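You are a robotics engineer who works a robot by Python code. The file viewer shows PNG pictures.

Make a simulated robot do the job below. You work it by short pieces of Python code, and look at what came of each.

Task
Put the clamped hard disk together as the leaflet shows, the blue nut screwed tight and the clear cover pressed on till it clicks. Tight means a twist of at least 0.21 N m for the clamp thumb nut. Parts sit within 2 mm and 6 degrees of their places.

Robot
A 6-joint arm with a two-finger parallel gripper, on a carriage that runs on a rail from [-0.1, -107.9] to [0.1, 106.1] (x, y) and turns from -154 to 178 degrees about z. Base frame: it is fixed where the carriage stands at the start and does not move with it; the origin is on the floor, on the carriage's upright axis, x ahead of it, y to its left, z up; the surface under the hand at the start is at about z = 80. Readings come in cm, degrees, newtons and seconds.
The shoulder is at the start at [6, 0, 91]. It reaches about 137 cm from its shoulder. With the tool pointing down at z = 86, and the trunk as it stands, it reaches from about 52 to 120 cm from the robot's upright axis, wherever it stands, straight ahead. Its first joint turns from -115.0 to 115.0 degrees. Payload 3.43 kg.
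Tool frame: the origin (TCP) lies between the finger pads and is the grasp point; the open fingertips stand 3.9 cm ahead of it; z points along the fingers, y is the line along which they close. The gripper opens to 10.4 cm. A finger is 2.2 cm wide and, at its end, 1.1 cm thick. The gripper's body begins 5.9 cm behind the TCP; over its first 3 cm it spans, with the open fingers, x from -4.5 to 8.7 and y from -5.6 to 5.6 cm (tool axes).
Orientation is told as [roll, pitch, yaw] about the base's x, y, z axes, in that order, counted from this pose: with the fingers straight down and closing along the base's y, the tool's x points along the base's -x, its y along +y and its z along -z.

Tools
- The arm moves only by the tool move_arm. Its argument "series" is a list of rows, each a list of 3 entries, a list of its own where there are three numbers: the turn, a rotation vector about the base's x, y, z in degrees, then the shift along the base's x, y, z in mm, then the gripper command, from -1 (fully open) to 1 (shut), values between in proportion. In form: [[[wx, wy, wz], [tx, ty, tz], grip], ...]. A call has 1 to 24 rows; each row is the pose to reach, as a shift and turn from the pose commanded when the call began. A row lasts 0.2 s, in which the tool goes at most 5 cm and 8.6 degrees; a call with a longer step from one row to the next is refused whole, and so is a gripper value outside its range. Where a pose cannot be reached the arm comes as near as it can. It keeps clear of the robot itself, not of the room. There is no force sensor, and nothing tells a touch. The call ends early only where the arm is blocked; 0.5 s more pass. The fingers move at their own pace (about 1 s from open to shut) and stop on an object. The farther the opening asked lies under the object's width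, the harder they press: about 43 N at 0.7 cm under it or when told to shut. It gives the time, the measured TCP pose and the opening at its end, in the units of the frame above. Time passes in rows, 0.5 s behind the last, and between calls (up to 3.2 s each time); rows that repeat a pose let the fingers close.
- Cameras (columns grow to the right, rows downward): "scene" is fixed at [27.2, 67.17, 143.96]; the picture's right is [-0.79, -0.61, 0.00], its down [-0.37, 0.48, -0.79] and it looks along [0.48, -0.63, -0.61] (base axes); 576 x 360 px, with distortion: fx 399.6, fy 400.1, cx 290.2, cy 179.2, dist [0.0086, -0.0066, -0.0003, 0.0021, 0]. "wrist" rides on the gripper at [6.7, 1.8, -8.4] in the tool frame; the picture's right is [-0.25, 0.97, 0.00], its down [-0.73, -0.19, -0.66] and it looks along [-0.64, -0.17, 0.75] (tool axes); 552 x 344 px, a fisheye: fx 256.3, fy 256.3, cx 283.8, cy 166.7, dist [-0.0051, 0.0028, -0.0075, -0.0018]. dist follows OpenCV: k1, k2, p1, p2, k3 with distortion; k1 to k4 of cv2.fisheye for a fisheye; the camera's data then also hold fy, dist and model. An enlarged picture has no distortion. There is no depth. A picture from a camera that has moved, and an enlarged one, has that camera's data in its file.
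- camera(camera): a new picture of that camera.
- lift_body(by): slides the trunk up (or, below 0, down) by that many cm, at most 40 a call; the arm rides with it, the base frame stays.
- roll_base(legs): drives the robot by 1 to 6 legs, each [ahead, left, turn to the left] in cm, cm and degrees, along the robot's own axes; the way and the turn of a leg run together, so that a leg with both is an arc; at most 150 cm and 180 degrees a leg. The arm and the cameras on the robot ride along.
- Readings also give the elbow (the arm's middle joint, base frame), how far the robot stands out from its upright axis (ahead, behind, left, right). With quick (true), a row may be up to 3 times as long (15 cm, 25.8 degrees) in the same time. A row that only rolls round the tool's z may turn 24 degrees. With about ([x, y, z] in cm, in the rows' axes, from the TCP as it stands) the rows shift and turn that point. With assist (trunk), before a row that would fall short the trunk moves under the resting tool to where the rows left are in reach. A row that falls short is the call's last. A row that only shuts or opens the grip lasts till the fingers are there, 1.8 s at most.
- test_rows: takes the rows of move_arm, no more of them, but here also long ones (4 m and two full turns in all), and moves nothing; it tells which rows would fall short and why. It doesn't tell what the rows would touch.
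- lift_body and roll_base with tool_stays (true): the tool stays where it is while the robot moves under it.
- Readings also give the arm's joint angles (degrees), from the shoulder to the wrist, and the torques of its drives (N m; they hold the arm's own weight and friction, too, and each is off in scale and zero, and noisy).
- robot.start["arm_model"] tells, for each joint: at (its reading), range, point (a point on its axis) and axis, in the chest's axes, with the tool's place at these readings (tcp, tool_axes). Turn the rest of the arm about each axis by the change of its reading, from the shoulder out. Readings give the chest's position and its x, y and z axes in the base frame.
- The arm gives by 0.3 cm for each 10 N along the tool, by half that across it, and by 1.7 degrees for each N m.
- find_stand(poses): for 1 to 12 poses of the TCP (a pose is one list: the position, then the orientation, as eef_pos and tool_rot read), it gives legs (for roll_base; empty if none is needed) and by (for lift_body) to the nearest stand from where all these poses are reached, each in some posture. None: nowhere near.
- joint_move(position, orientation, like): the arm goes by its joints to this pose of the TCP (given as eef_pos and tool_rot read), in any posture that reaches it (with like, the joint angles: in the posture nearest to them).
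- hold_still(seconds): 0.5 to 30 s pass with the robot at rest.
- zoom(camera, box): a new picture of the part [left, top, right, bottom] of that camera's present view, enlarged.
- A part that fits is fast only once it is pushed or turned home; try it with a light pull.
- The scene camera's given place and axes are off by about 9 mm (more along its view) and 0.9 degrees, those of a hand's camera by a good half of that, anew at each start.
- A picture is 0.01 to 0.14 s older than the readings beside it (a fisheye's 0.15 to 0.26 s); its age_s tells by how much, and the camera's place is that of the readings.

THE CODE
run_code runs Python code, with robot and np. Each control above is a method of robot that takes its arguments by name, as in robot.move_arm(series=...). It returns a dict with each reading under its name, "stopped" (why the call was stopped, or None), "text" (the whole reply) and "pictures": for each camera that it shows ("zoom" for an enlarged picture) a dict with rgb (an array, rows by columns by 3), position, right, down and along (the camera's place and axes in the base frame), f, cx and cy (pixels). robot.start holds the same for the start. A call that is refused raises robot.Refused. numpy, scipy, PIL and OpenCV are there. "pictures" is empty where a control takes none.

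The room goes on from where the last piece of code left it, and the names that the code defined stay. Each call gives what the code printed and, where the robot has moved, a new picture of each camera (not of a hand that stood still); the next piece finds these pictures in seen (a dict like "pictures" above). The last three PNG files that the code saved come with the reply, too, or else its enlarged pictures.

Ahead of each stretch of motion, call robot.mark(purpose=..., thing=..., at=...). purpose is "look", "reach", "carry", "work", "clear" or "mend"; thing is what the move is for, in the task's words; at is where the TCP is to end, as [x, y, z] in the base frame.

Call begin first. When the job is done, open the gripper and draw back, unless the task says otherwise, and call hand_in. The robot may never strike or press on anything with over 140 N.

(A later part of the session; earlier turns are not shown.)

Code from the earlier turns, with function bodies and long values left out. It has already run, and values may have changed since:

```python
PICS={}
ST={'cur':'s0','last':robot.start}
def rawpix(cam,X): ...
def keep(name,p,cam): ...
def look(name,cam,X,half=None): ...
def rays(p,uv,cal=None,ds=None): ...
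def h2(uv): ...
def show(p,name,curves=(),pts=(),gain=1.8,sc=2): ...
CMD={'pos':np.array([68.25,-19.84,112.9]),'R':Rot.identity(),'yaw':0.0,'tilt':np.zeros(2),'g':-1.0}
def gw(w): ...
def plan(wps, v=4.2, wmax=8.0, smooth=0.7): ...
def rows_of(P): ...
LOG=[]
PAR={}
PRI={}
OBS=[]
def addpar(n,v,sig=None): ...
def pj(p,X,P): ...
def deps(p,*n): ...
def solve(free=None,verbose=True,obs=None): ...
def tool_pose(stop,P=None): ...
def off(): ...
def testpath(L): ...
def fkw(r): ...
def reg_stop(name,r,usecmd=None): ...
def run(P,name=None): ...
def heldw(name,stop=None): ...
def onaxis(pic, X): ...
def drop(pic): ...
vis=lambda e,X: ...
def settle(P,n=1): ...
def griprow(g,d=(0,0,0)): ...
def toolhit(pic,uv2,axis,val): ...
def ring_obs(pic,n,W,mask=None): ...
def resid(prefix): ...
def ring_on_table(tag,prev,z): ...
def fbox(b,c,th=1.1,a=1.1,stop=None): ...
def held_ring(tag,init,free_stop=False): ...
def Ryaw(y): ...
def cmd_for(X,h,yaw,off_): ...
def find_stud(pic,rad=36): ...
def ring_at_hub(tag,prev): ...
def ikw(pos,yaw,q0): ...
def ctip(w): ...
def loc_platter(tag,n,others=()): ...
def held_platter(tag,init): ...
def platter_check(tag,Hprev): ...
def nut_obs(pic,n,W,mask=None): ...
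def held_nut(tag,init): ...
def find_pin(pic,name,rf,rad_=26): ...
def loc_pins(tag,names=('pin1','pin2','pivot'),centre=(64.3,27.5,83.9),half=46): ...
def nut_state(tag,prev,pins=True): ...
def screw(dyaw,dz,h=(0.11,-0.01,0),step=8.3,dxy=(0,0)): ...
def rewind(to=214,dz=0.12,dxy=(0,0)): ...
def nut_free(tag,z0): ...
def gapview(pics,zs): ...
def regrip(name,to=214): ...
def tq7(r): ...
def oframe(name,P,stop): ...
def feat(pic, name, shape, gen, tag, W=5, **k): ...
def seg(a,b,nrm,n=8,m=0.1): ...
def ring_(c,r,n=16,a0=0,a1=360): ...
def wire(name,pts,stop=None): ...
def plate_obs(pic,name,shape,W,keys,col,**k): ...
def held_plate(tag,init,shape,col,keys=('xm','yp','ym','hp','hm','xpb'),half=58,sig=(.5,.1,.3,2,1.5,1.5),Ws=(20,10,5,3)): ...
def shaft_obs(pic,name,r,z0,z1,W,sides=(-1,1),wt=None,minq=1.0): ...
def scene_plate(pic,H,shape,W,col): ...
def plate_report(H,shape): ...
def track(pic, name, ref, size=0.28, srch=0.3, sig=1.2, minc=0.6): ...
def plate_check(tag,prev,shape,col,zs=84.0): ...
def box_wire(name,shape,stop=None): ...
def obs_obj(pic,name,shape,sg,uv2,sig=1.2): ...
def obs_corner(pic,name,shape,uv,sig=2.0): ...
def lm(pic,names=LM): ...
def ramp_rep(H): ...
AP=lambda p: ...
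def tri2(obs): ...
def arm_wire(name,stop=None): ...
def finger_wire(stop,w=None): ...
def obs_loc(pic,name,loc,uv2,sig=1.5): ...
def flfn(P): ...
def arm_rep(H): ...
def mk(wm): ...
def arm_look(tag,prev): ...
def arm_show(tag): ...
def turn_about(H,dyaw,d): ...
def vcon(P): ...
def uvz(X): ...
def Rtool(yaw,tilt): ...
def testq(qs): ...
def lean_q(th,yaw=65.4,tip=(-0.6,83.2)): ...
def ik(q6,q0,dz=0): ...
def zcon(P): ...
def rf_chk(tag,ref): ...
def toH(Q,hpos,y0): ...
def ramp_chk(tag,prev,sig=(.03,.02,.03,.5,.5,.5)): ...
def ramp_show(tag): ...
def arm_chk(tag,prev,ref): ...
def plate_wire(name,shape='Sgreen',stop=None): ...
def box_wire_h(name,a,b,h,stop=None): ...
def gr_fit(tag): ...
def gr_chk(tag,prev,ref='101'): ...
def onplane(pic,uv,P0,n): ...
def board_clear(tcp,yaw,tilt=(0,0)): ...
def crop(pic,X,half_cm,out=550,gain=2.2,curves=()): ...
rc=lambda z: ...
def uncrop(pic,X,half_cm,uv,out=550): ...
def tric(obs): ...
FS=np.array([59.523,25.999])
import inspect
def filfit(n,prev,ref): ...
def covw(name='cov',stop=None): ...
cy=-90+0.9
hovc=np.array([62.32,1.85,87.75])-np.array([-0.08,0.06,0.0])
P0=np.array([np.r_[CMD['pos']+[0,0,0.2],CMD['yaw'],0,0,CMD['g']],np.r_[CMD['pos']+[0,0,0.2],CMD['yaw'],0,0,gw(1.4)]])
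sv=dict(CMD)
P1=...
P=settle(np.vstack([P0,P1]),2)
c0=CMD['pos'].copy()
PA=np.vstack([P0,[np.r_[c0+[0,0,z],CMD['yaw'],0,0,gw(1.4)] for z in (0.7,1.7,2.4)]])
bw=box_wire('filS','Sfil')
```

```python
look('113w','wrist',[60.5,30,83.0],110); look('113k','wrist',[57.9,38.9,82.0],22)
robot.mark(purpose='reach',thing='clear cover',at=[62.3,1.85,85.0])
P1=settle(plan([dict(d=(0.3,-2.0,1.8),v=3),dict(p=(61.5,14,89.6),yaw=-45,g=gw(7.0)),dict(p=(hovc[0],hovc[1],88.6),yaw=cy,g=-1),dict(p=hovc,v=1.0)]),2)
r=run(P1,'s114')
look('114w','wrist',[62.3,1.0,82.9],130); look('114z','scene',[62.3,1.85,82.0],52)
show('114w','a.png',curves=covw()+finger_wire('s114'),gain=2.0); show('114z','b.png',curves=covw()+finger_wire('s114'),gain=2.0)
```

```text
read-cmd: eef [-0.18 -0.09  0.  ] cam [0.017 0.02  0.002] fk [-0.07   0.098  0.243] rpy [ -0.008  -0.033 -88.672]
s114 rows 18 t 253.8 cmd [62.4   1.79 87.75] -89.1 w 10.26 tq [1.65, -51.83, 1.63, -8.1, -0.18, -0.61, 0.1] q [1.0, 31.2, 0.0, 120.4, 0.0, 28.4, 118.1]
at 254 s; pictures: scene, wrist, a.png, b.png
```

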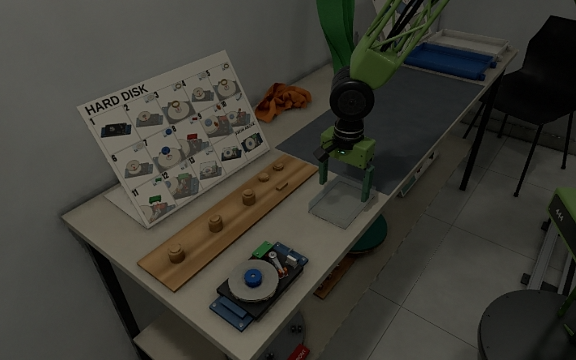

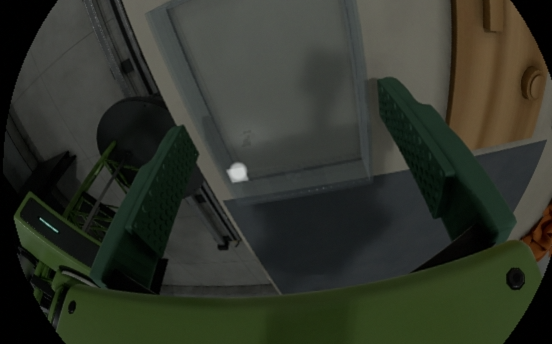

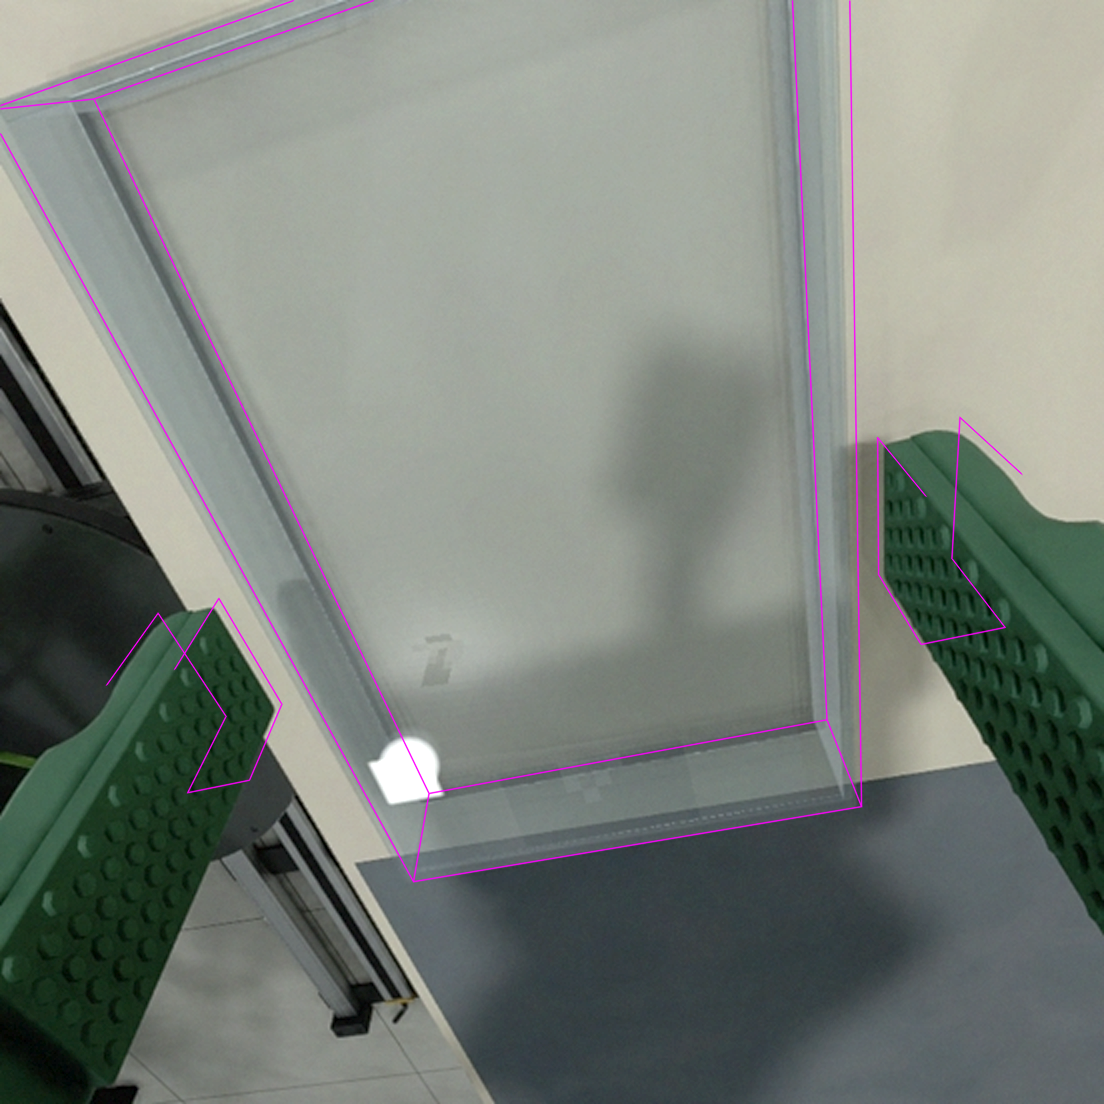

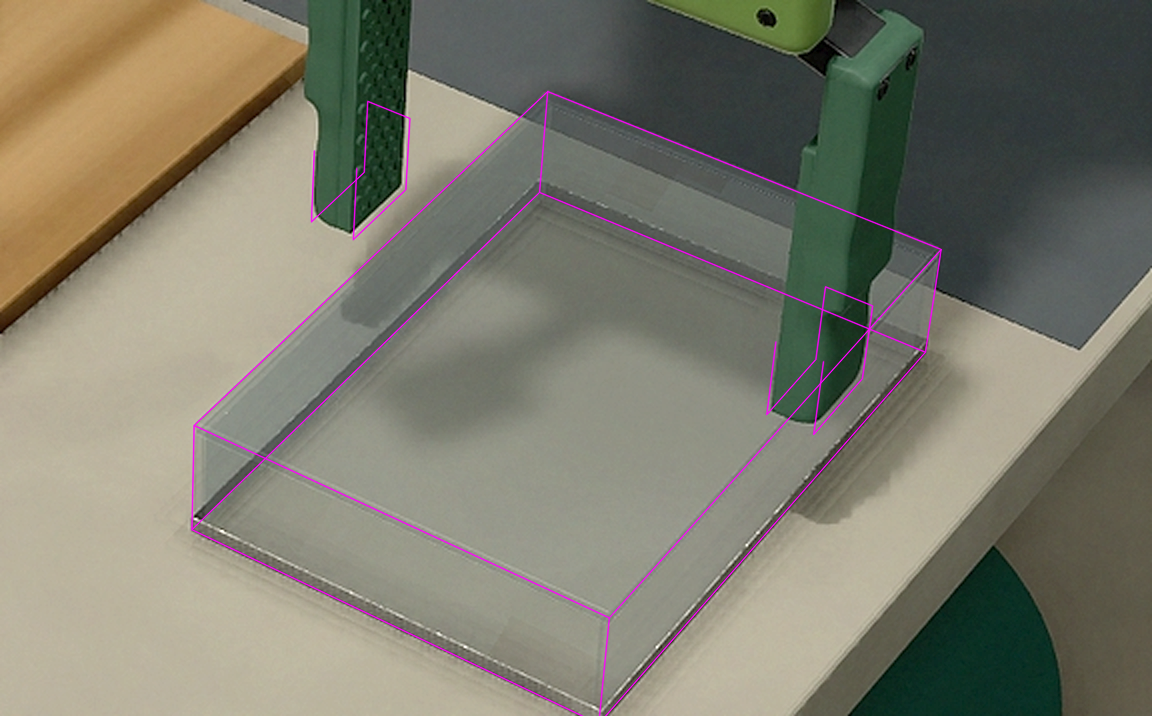

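```python
rr=robot.camera(camera='wrist'); print({k:rr[k] for k in rr if k not in('pictures','text')})
a,b,h=PAR['Scov']
def cz(n,tag,loc,half,name='cov'): return look('%d%s'%(n,tag),'wrist',wire(name,[loc])[0],half)
cz(114,'A',[-a,b-0.6,-1.2],30); cz(114,'B',[-a,-b,-1.5],30); cz(114,'C',[a,-b,-1.5],30); cz(114,'L',[-a,0,0],40); cz(114,'R',[a,0,0],40); cz(114,'D',[a,b-3.5,-1],30)
ims=[show('114'+t,None,gain=1.8,sc=1) for t in 'ADBCLR']
print([i.shape for i in ims])
show('114A','a.png'); show('114L','b.png'); show('114R','c.png')
```

```text
{'stopped': None, 'taken': ''}
[(552, 552, 3), (552, 552, 3), (552, 552, 3), (552, 552, 3), (552, 552, 3), (552, 552, 3)]
at 254 s; pictures: a.png, b.png, c.png
```

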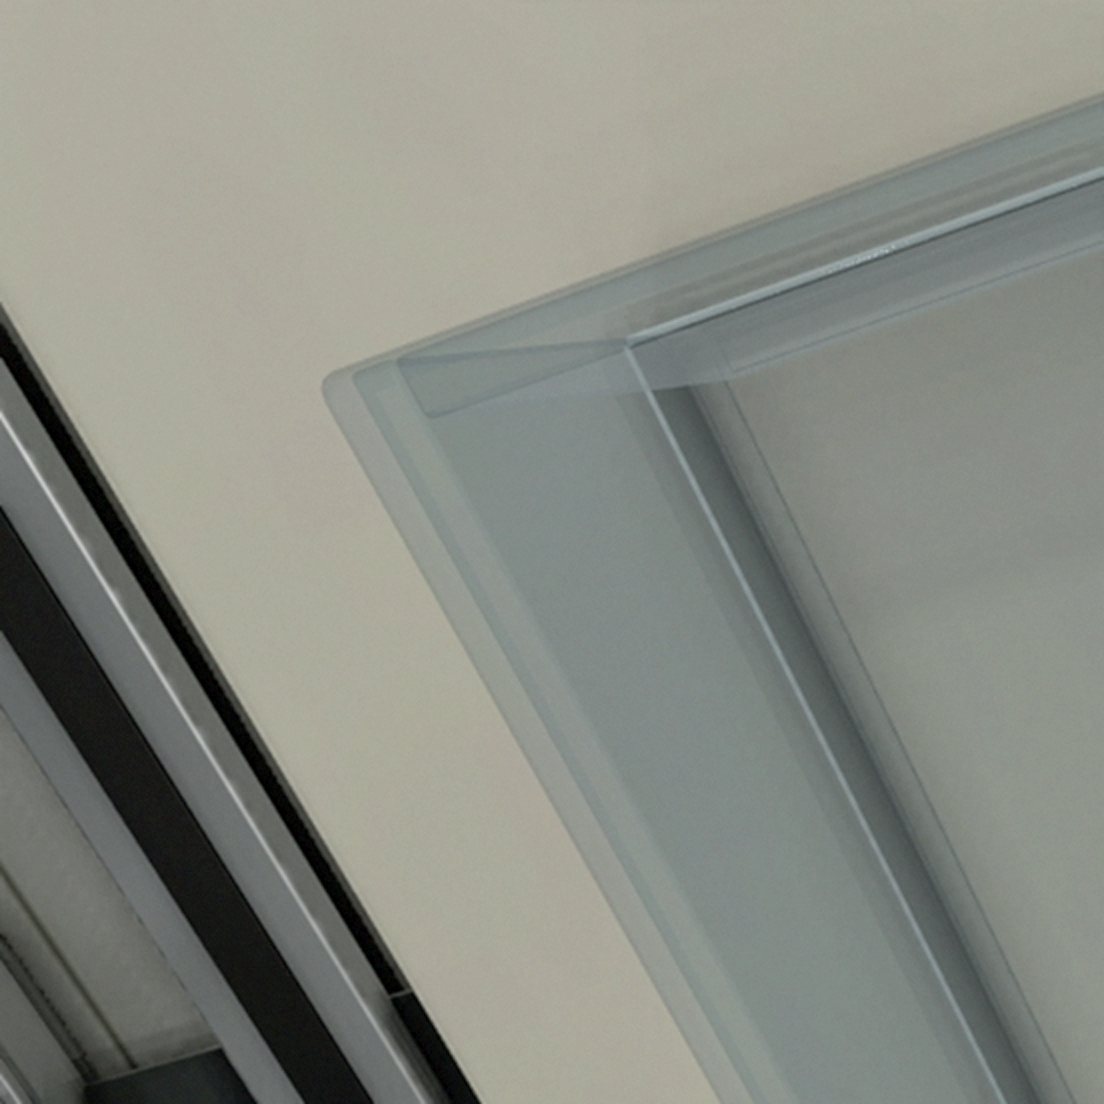

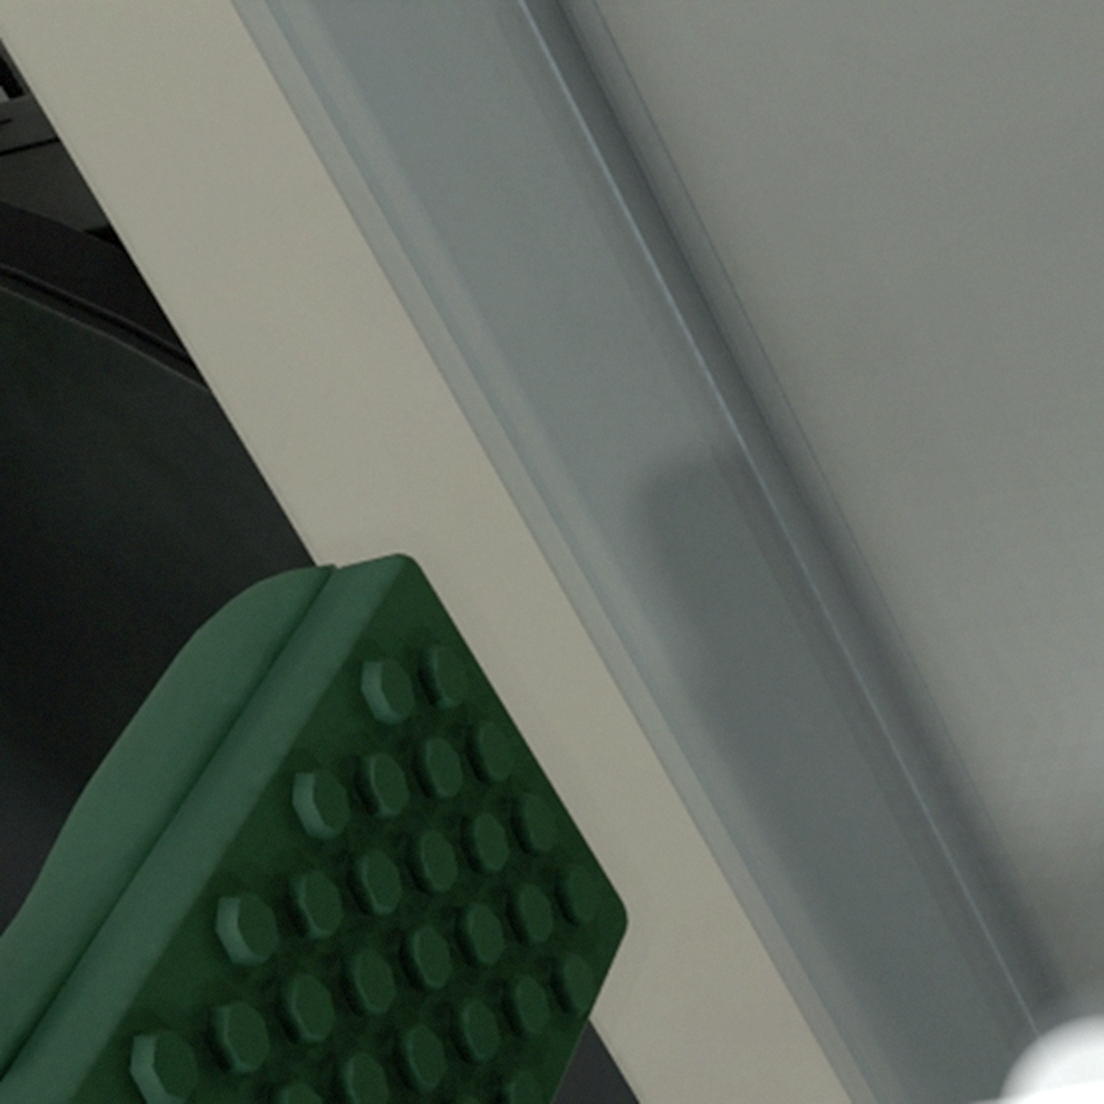

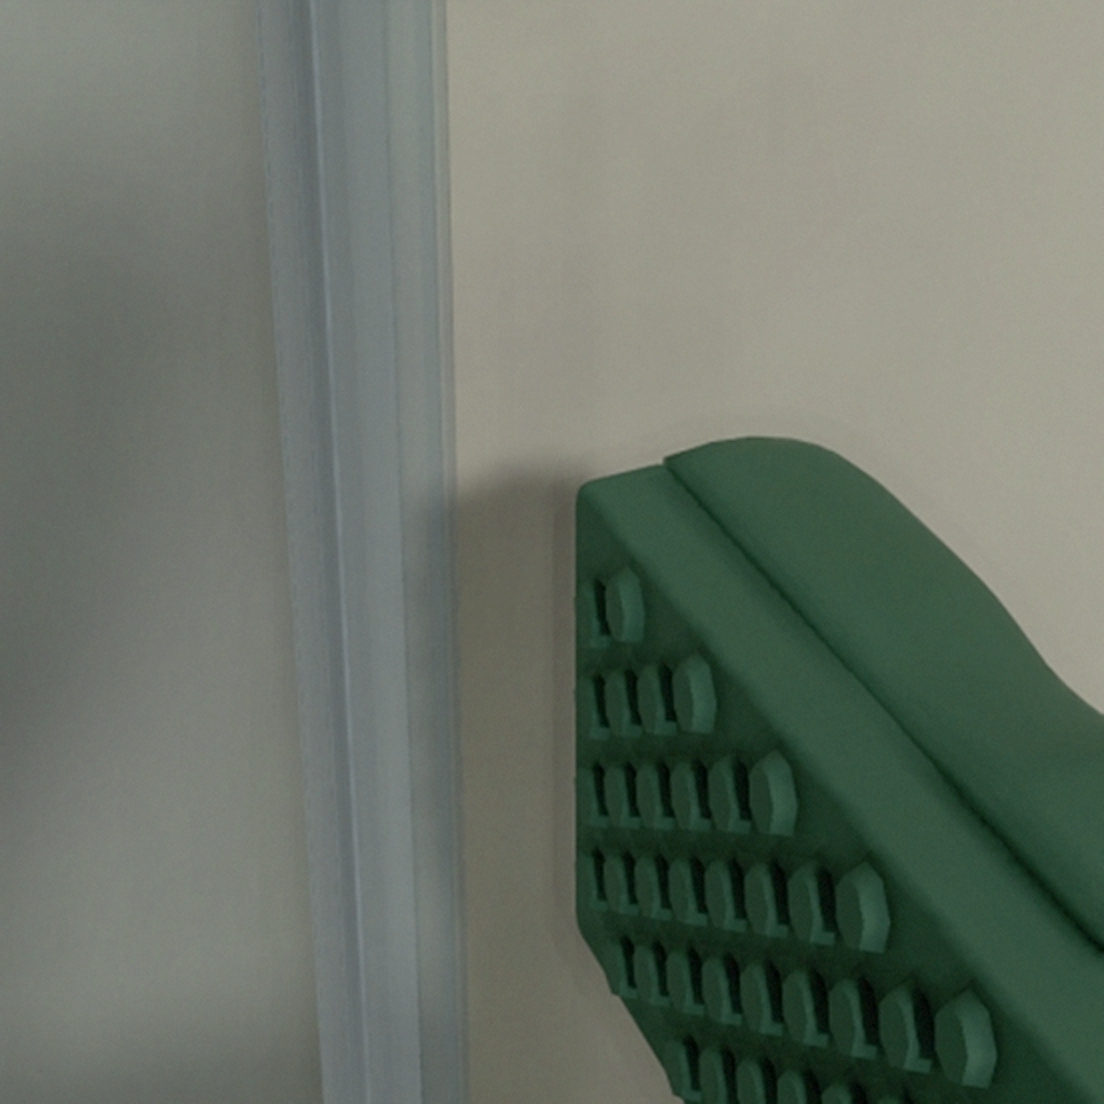

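```python
def obs_line(pic,name,shape,sgA,sgB,uvs,sig=1.5,tag=None):
    p=PICS[pic]; uv=h2(uvs); stop=p['stop']; ex=[shape]+(['D'+stop] if name[0]=='H' and p['cam']!='wrist' else [])
    tg=(pic,name+'L'+str(sgA)+str(sgB)); OBS[:]=[o for o in OBS if o['tag']!=tg]
    def f(P):
        R,t=oframe(name,P,stop); A=t+R@(np.array(sgA)*P[shape][:3]); B=t+R@(np.array(sgB)*P[shape][:3])
        q=pj(p,np.array([A+(B-A)*0.35,A+(B-A)*0.65]),P); d=q[1]-q[0]; n=np.array([-d[1],d[0]])/np.linalg.norm(d)
        return (np.atleast_2d(uv)-q[0])@n/sig
    OBS.append(dict(tag=tg,dep=deps(p,name,*ex),f=f,sig=sig))
OBS[:]=[o for o in OBS if o['tag']!=('112c','cov(-1, 1, 0)')]
obs_obj('114A','cov','Scov',(-1,1,0),(316,380),4)
obs_line('114L','cov','Scov',(-1,1,0),(-1,-1,0),[(232,0),(850,1104)],2.5)
obs_line('114R','cov','Scov',(1,1,0),(1,-1,0),[(446,0),(468,1104)],2.5)
PRI['Ds114']=(np.array([0,0,-0.05,0,0,0.]),np.array([.1]*3+[.15]*3))
solve(free=['cov','Scov','Ds114'])
show('114B','a.png',curves=covw()); show('114C','b.png',curves=covw()); show('114D','c.png',curves=covw())
```

```text
cov [62.277  1.928 82.841  0.919 -0.     0.   ] +- [0.039 0.078 0.057 0.163 0.001 0.001]
Scov [5.082 7.313 3.045] +- [0.025 0.042 0.065]
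Ds114 [ 0.089  0.026 -0.021  0.016 -0.021  0.027] +- [0.046 0.07  0.068 0.142 0.148 0.133]
rms 0.34 bad []
at 254 s; pictures: a.png, b.png, c.png
```

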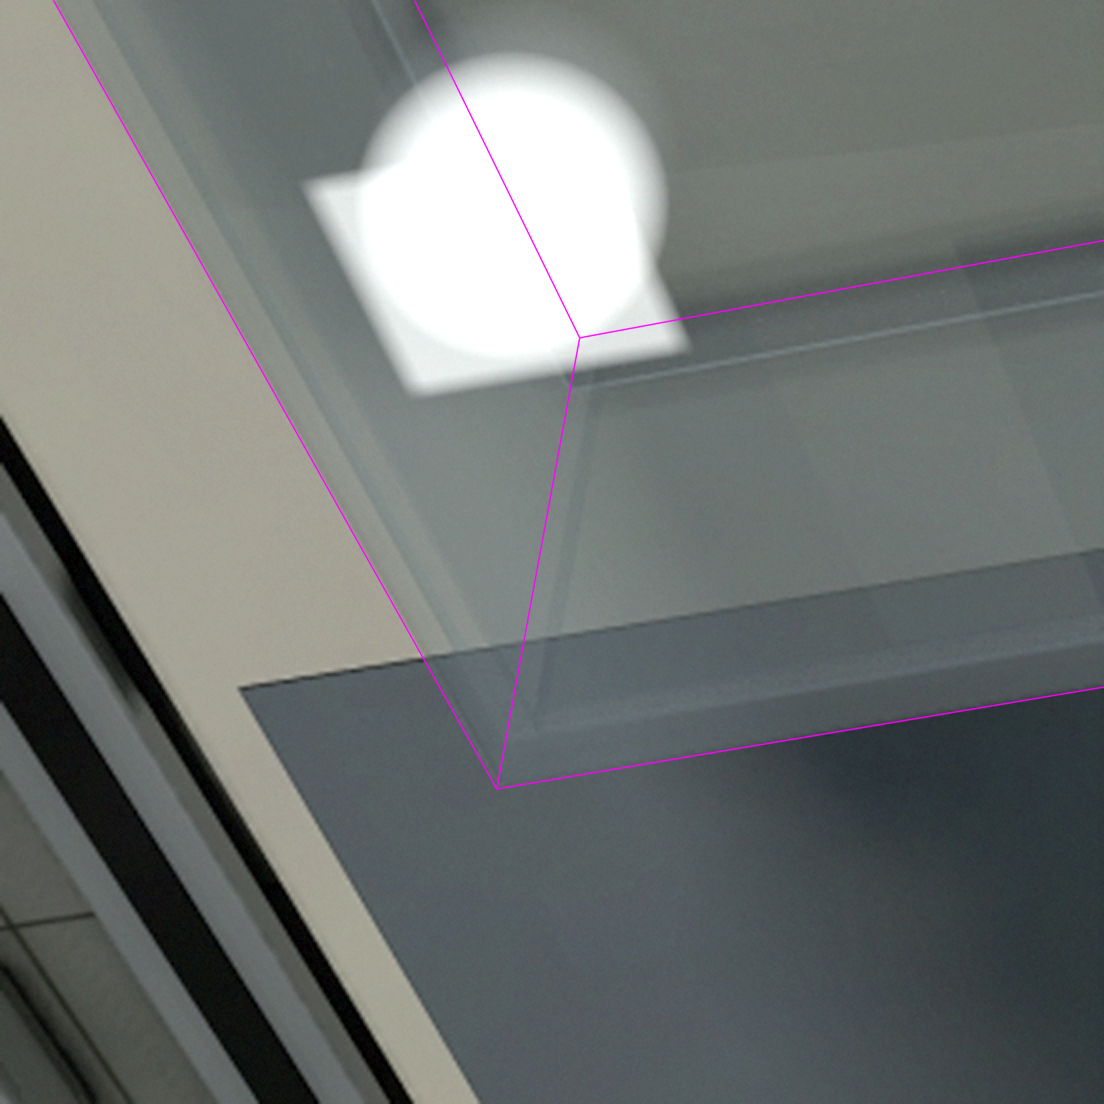

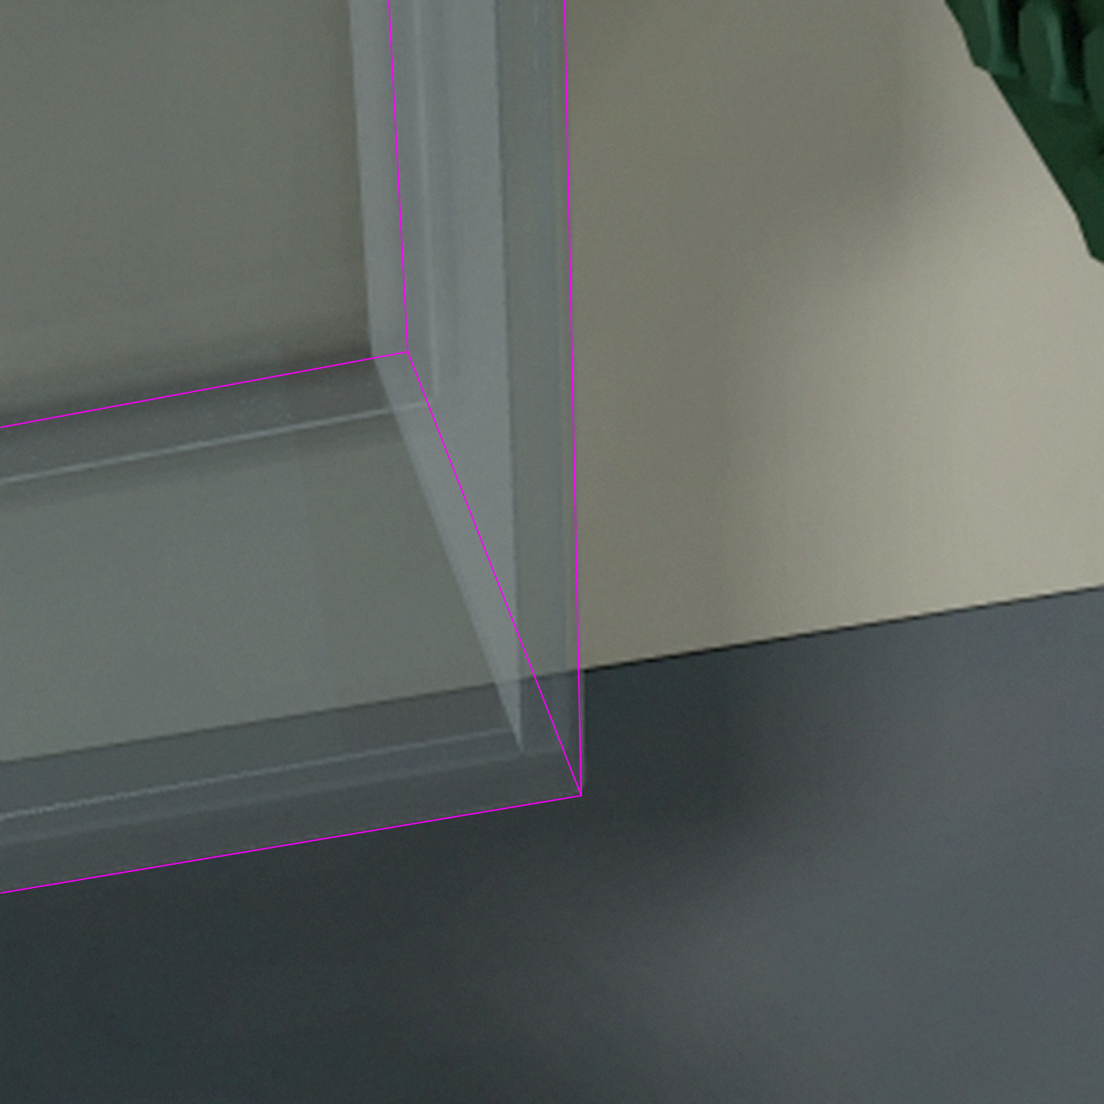

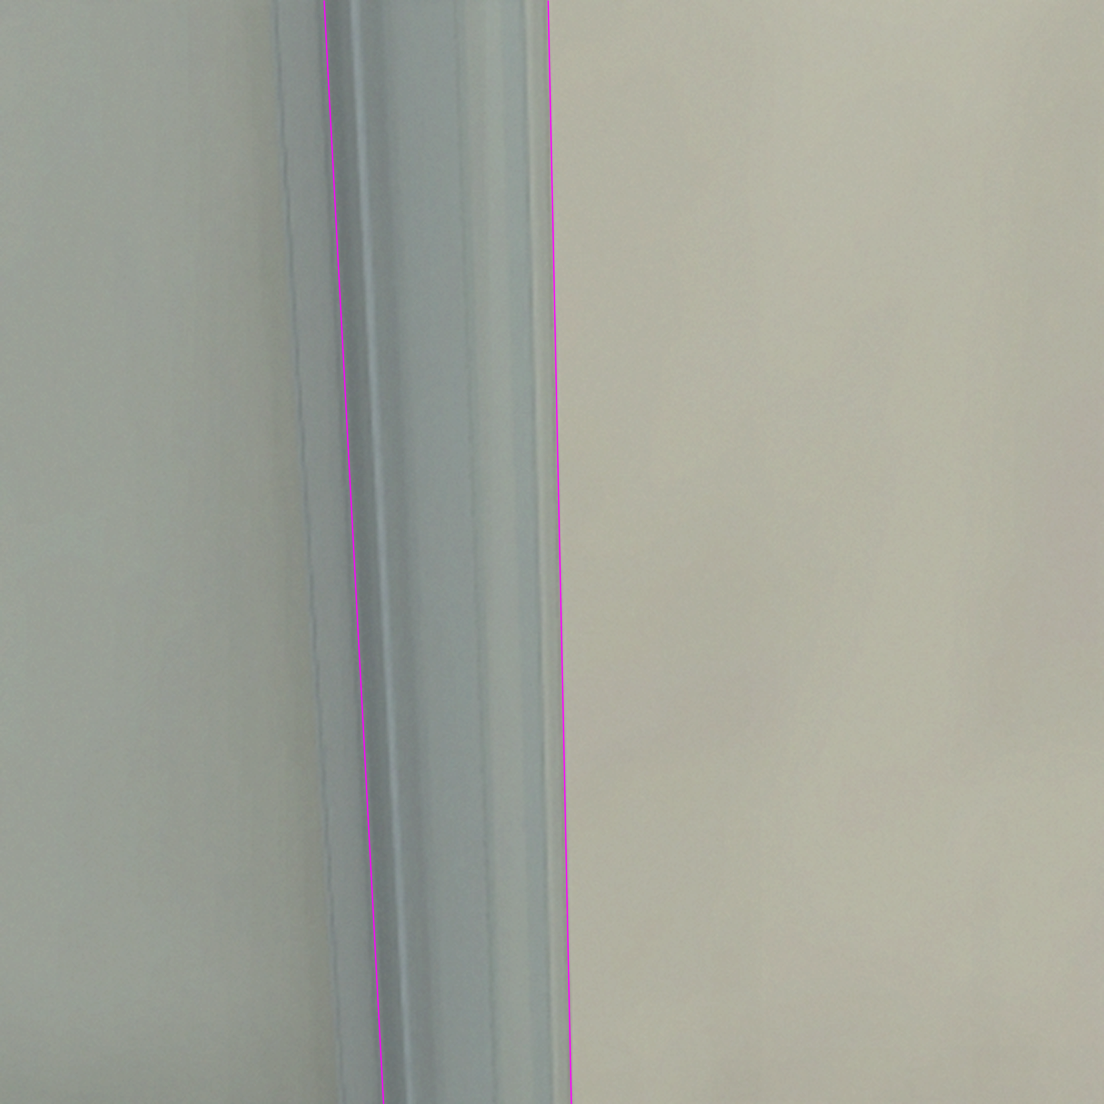

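```python
obs_obj('114B','cov','Scov',(-1,-1,0),(497,790),3); obs_obj('114C','cov','Scov',(1,-1,0),(585,795),3)
obs_line('114D','cov','Scov',(1,1,0),(1,-1,0),[(549,0),(572,1104)],2.5)
solve(free=['cov','Scov','Ds114'])
R,t=tool_pose('s114'); a,b,h=PAR['Scov']
print('tcp',t,'off',off(),'yaw',np.degrees(np.arctan2(-R[1,0],-R[0,0])))
print('cover walls in tool',(wire('cov',[[-a,1.1,0],[-a,-1.1,0],[a,1.1,0],[a,-1.1,0],[0,0,0]])-t)@R)
def toolhit(pic,uvs,z):
    R,t=tool_pose(PICS[pic]['stop']); o,d=rays(PICS[pic],h2(uvs)); o=(o-t)@R; d=d@R
    return o+d*((z-o[2])/d[:,2])[:,None]
for z in (3.8,3.9,4.0): print(z,toolhit('114L',[(414,558),(628,912)],z),toolhit('114R',[(577,490),(577,925)],z))
look('114b1','scene',[57.6,39.1,81.8],14); look('114b2','scene',[67.4,39.1,81.8],14); look('114b3','scene',[57.6,24.9,81.8],14); look('114b0','scene',[62.5,32,82],60)
show('114b0','a.png',gain=2.6); show('114b1','b.png',gain=3.0); show('114b2','c.png',gain=3.0)
```

```text
cov [62.278  1.929 82.843  0.939 -0.     0.   ] +- [0.039 0.077 0.057 0.133 0.001 0.001]
Scov [5.082 7.314 3.047] +- [0.021 0.031 0.065]
Ds114 [ 0.086  0.025 -0.023  0.032 -0.023  0.018] +- [0.045 0.067 0.057 0.126 0.133 0.124]
rms 0.33 bad []
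tcp [62.408  1.824 87.815] off [0.008 0.034 0.065] yaw -88.65404528423478
cover walls in tool [[ 1.244 -5.204  4.971]
 [-0.956 -5.22   4.971]
 [ 1.172  4.961  4.974]
 [-1.028  4.945  4.974]
 [ 0.108 -0.13   4.972]]
3.8 [[ 1.057 -5.113  3.8  ]
 [-0.978 -5.112  3.8  ]] [[ 1.069  5.145  3.8  ]
 [-1.003  5.144  3.8  ]]
3.9 [[ 1.012 -5.174  3.9  ]
 [-1.041 -5.173  3.9  ]] [[ 1.023  5.174  3.9  ]
 [-1.066  5.173  3.9  ]]
4.0 [[ 0.967 -5.235  4.   ]
 [-1.105 -5.234  4.   ]] [[ 0.978  5.203  4.   ]
 [-1.13   5.202  4.   ]]
at 254 s; pictures: a.png, b.png, c.png
```

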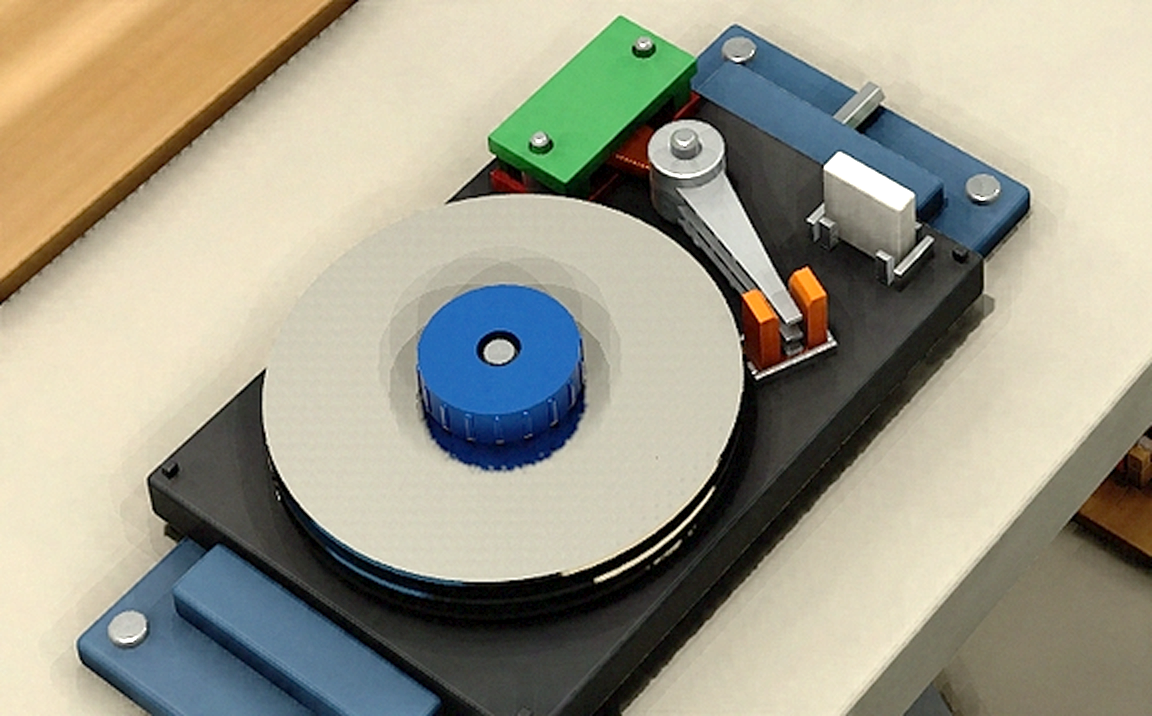

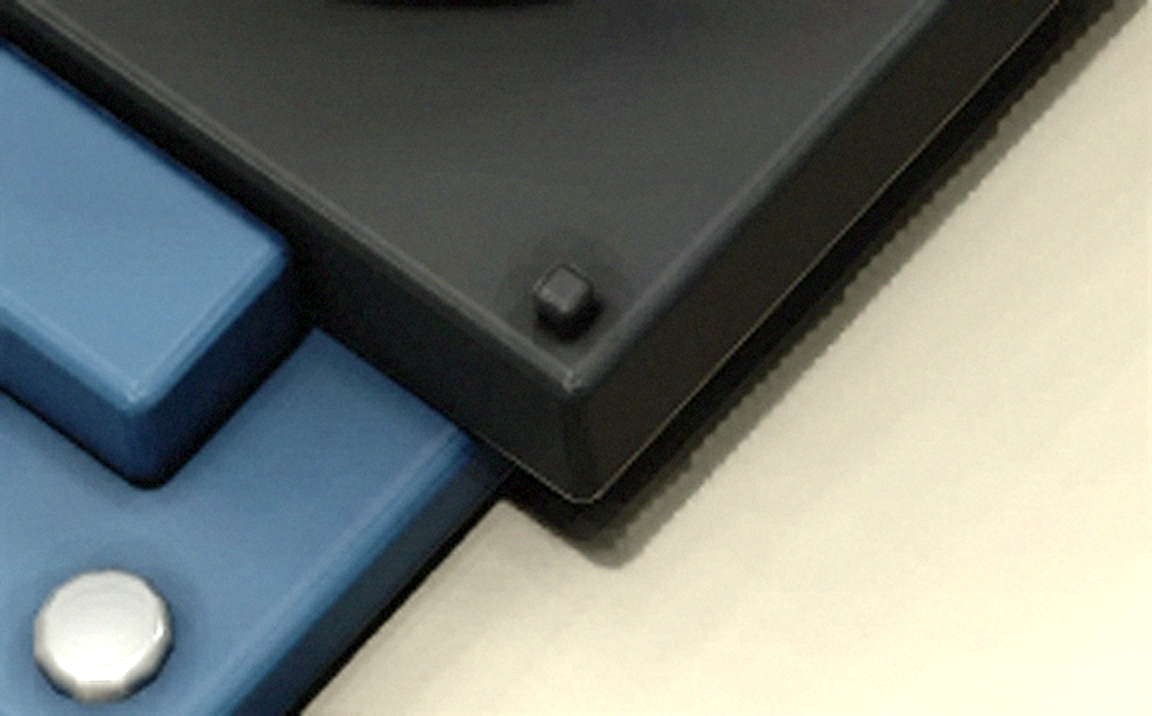

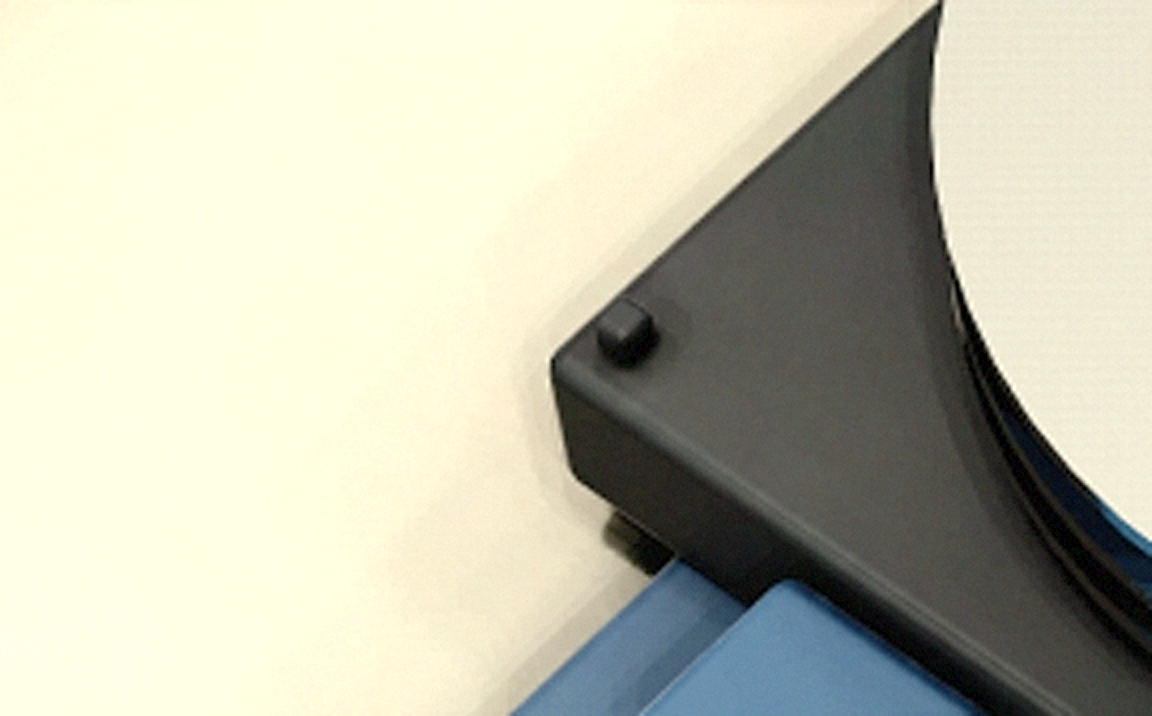

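```python
print(robot.start['gripper_width'] if 'gripper_width' in robot.start else list(robot.start.keys()))
print([(l[0],l[5]) for l in LOG if l[5]>8.5])
print(ST['last']['text'])
```

```text
10.38
[('s1', 10.38), ('s3', 9.5), ('s4', 9.5), ('s6', 9.5), ('s7', 9.5), ('s8', 9.5), ('s17', 10.0), ('s19', 9.47), ('s20', 9.47), ('s21', 9.47), ('s22', 9.47), ('s29', 10.14), ('s30', 9.45), ('s31', 9.45), ('s32', 9.45), ('s114', 10.26)]
clock: 253.8
eef_pos: [62.25, 1.79, 87.81]
tool_rot: [0.0, -0.1, -88.7]
gripper_width: 10.26
joint angles: [1.0, 31.2, 0.0, 120.4, 0.0, 28.4, 118.1]
joint torques: [1.65, -51.83, 1.63, -8.1, -0.18, -0.61, 0.1]
elbow: [39.84, -10.88, 147.47]
joints allow a turn about the tool's z of: [50.0, -290.0]
trunk travel left (down, up): [-52.5, 46.5]
robot x, y, heading: [-0.05, -33.65, 30.5]
stands out: [94.2, 61.2, 146.9, 90.7]
chest position: [-0.02, -33.48, 91.08]
chest axes: [[0.8618, 0.5073, 0.0], [-0.5073, 0.8618, 0.0], [0.0, 0.0, 1.0]]
at 254 s; pictures: none, as the robot has not moved
```

```python
print((1-P1[-7:,6])*5.2)
c0=CMD['pos'].copy(); d=np.array([-0.13,-0.073,-0.68])
P=np.array([np.r_[c0+d*0.3,-89.2,0,0,gw(9.9)],np.r_[c0+d*0.6,-89.35,0,0,gw(9.9)],np.r_[c0+d*0.85,-89.45,0,0,-1],np.r_[c0+d,-89.5,0,0,-1]])
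r=run(settle(P,2),'s115')
a,b,h=PAR['Scov']
cz(115,'L',[-a,0,0],30); cz(115,'R',[a,0,0],30); look('115w','wrist',[62.3,1.0,82.9],130)
show('115L','a.png',curves=covw()+finger_wire('s115')); show('115R','b.png',curves=covw()+finger_wire('s115'))
```

```text
[ 9.277  9.848 10.269 10.396 10.4   10.4   10.4  ]
   read-cmd: eef [-0.08  -0.057  0.1  ] cam [-0.089  0.124  0.014] fk [-0.047  0.107  0.172] rpy [ -0.024   0.002 -89.206]
s115 rows 6 t 255.1 cmd [62.27   1.717 87.07 ] -89.5 w 10.4 tq [1.99, -52.69, 1.18, -7.87, -0.15, -0.62, 0.13] q [1.0, 31.7, 0.0, 120.8, 0.0, 27.5, 118.7]
at 255 s; pictures: scene, wrist, a.png, b.png
```

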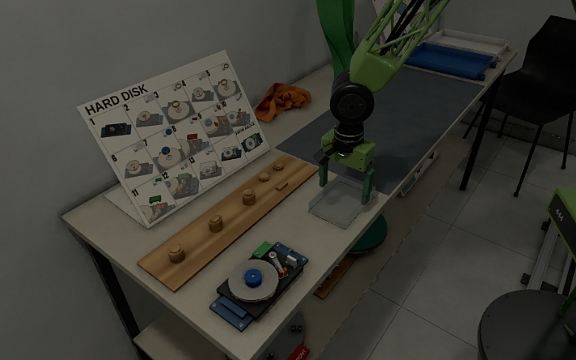

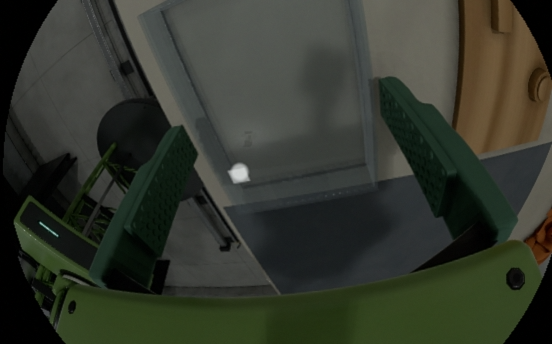

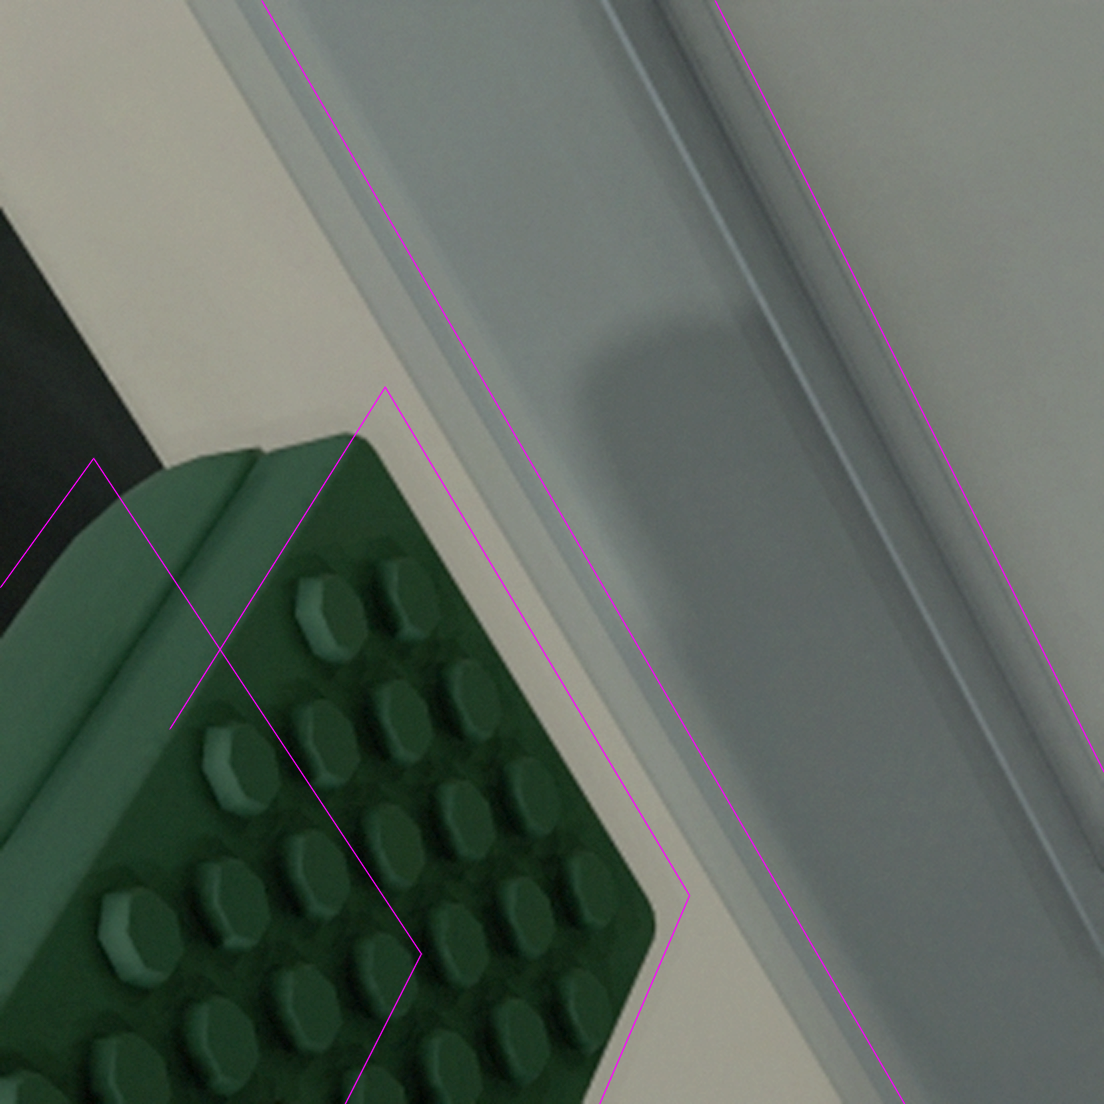

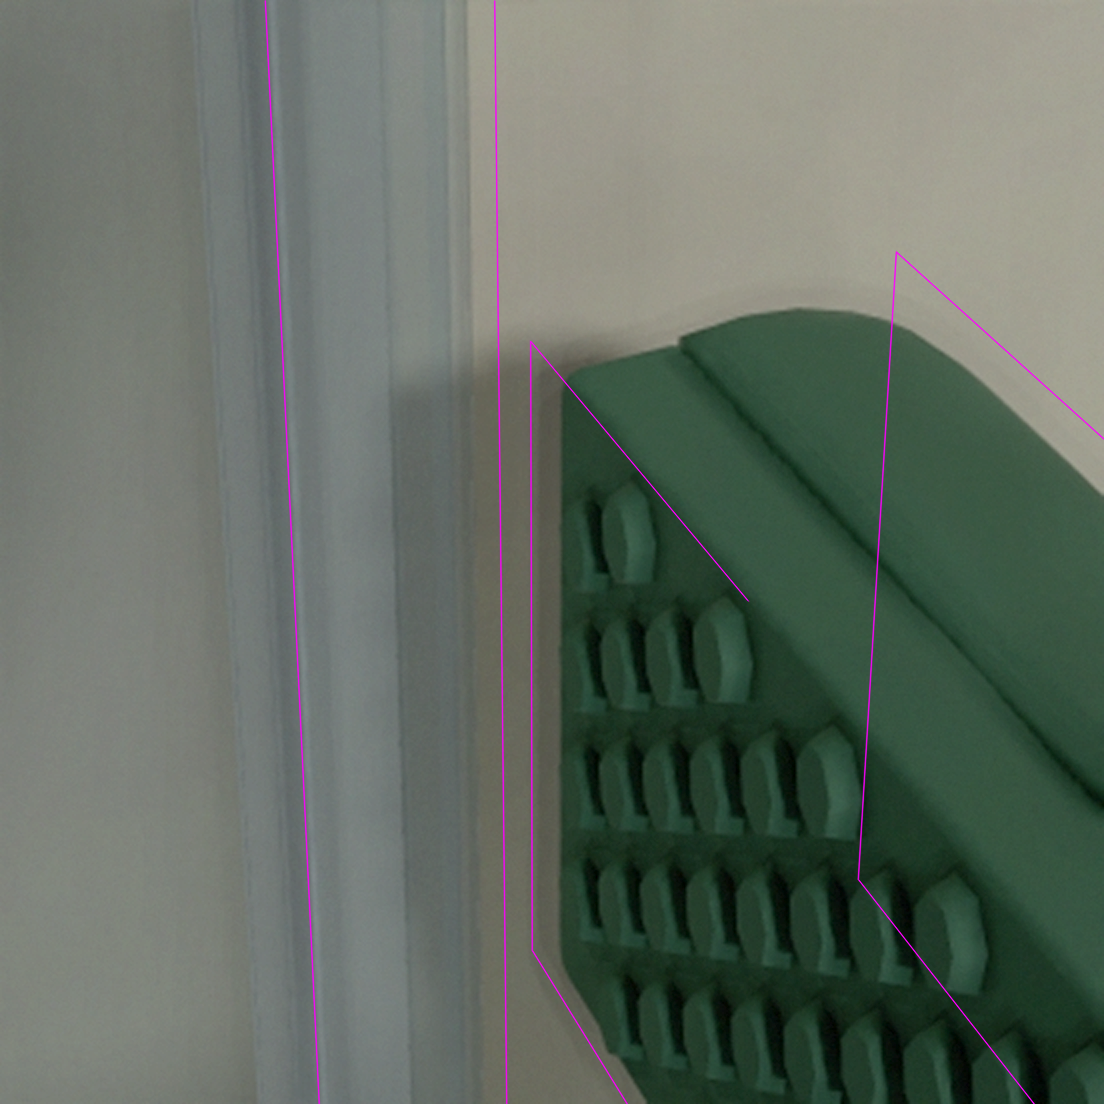

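```python
obs_line('115L','cov','Scov',(-1,1,0),(-1,-1,0),[(187,0),(843,1104)],3)
obs_line('115R','cov','Scov',(1,1,0),(1,-1,0),[(469,0),(481,1104)],3)
PRI['Ds115']=(np.array([0.05,0,-0.05,0,0,0.]),np.array([.1]*3+[.15]*3))
solve(free=['Ds115'])
def covgap(s):
    R,t=tool_pose(s); a,b,h=PAR['Scov']
    print('tcp',t,'off',off(),'yaw',np.degrees(np.arctan2(-R[1,0],-R[0,0])))
    print('cover walls in tool',(wire('cov',[[-a,1.1,0],[-a,-1.1,0],[a,1.1,0],[a,-1.1,0],[0,0,0]])-t)@R)
covgap('s115')
cz(115,'A',[-a,b-0.6,-1.2],30); cz(115,'C',[a,-b,-1.5],30)
show('115A','a.png',curves=covw()); show('115C','b.png',curves=covw())
```

```text
Ds115 [ 0.125  0.001 -0.166 -0.007 -0.027  0.03 ] +- [0.019 0.1   0.025 0.146 0.148 0.133]
rms 0.32 bad []
tcp [62.323  1.776 87.006] off [ 0.053  0.059 -0.064] yaw -89.175793844323
cover walls in tool [[ 1.244 -5.128  4.163]
 [-0.956 -5.123  4.163]
 [ 1.264  5.037  4.163]
 [-0.936  5.041  4.164]
 [ 0.154 -0.043  4.163]]
at 255 s; pictures: a.png, b.png
```

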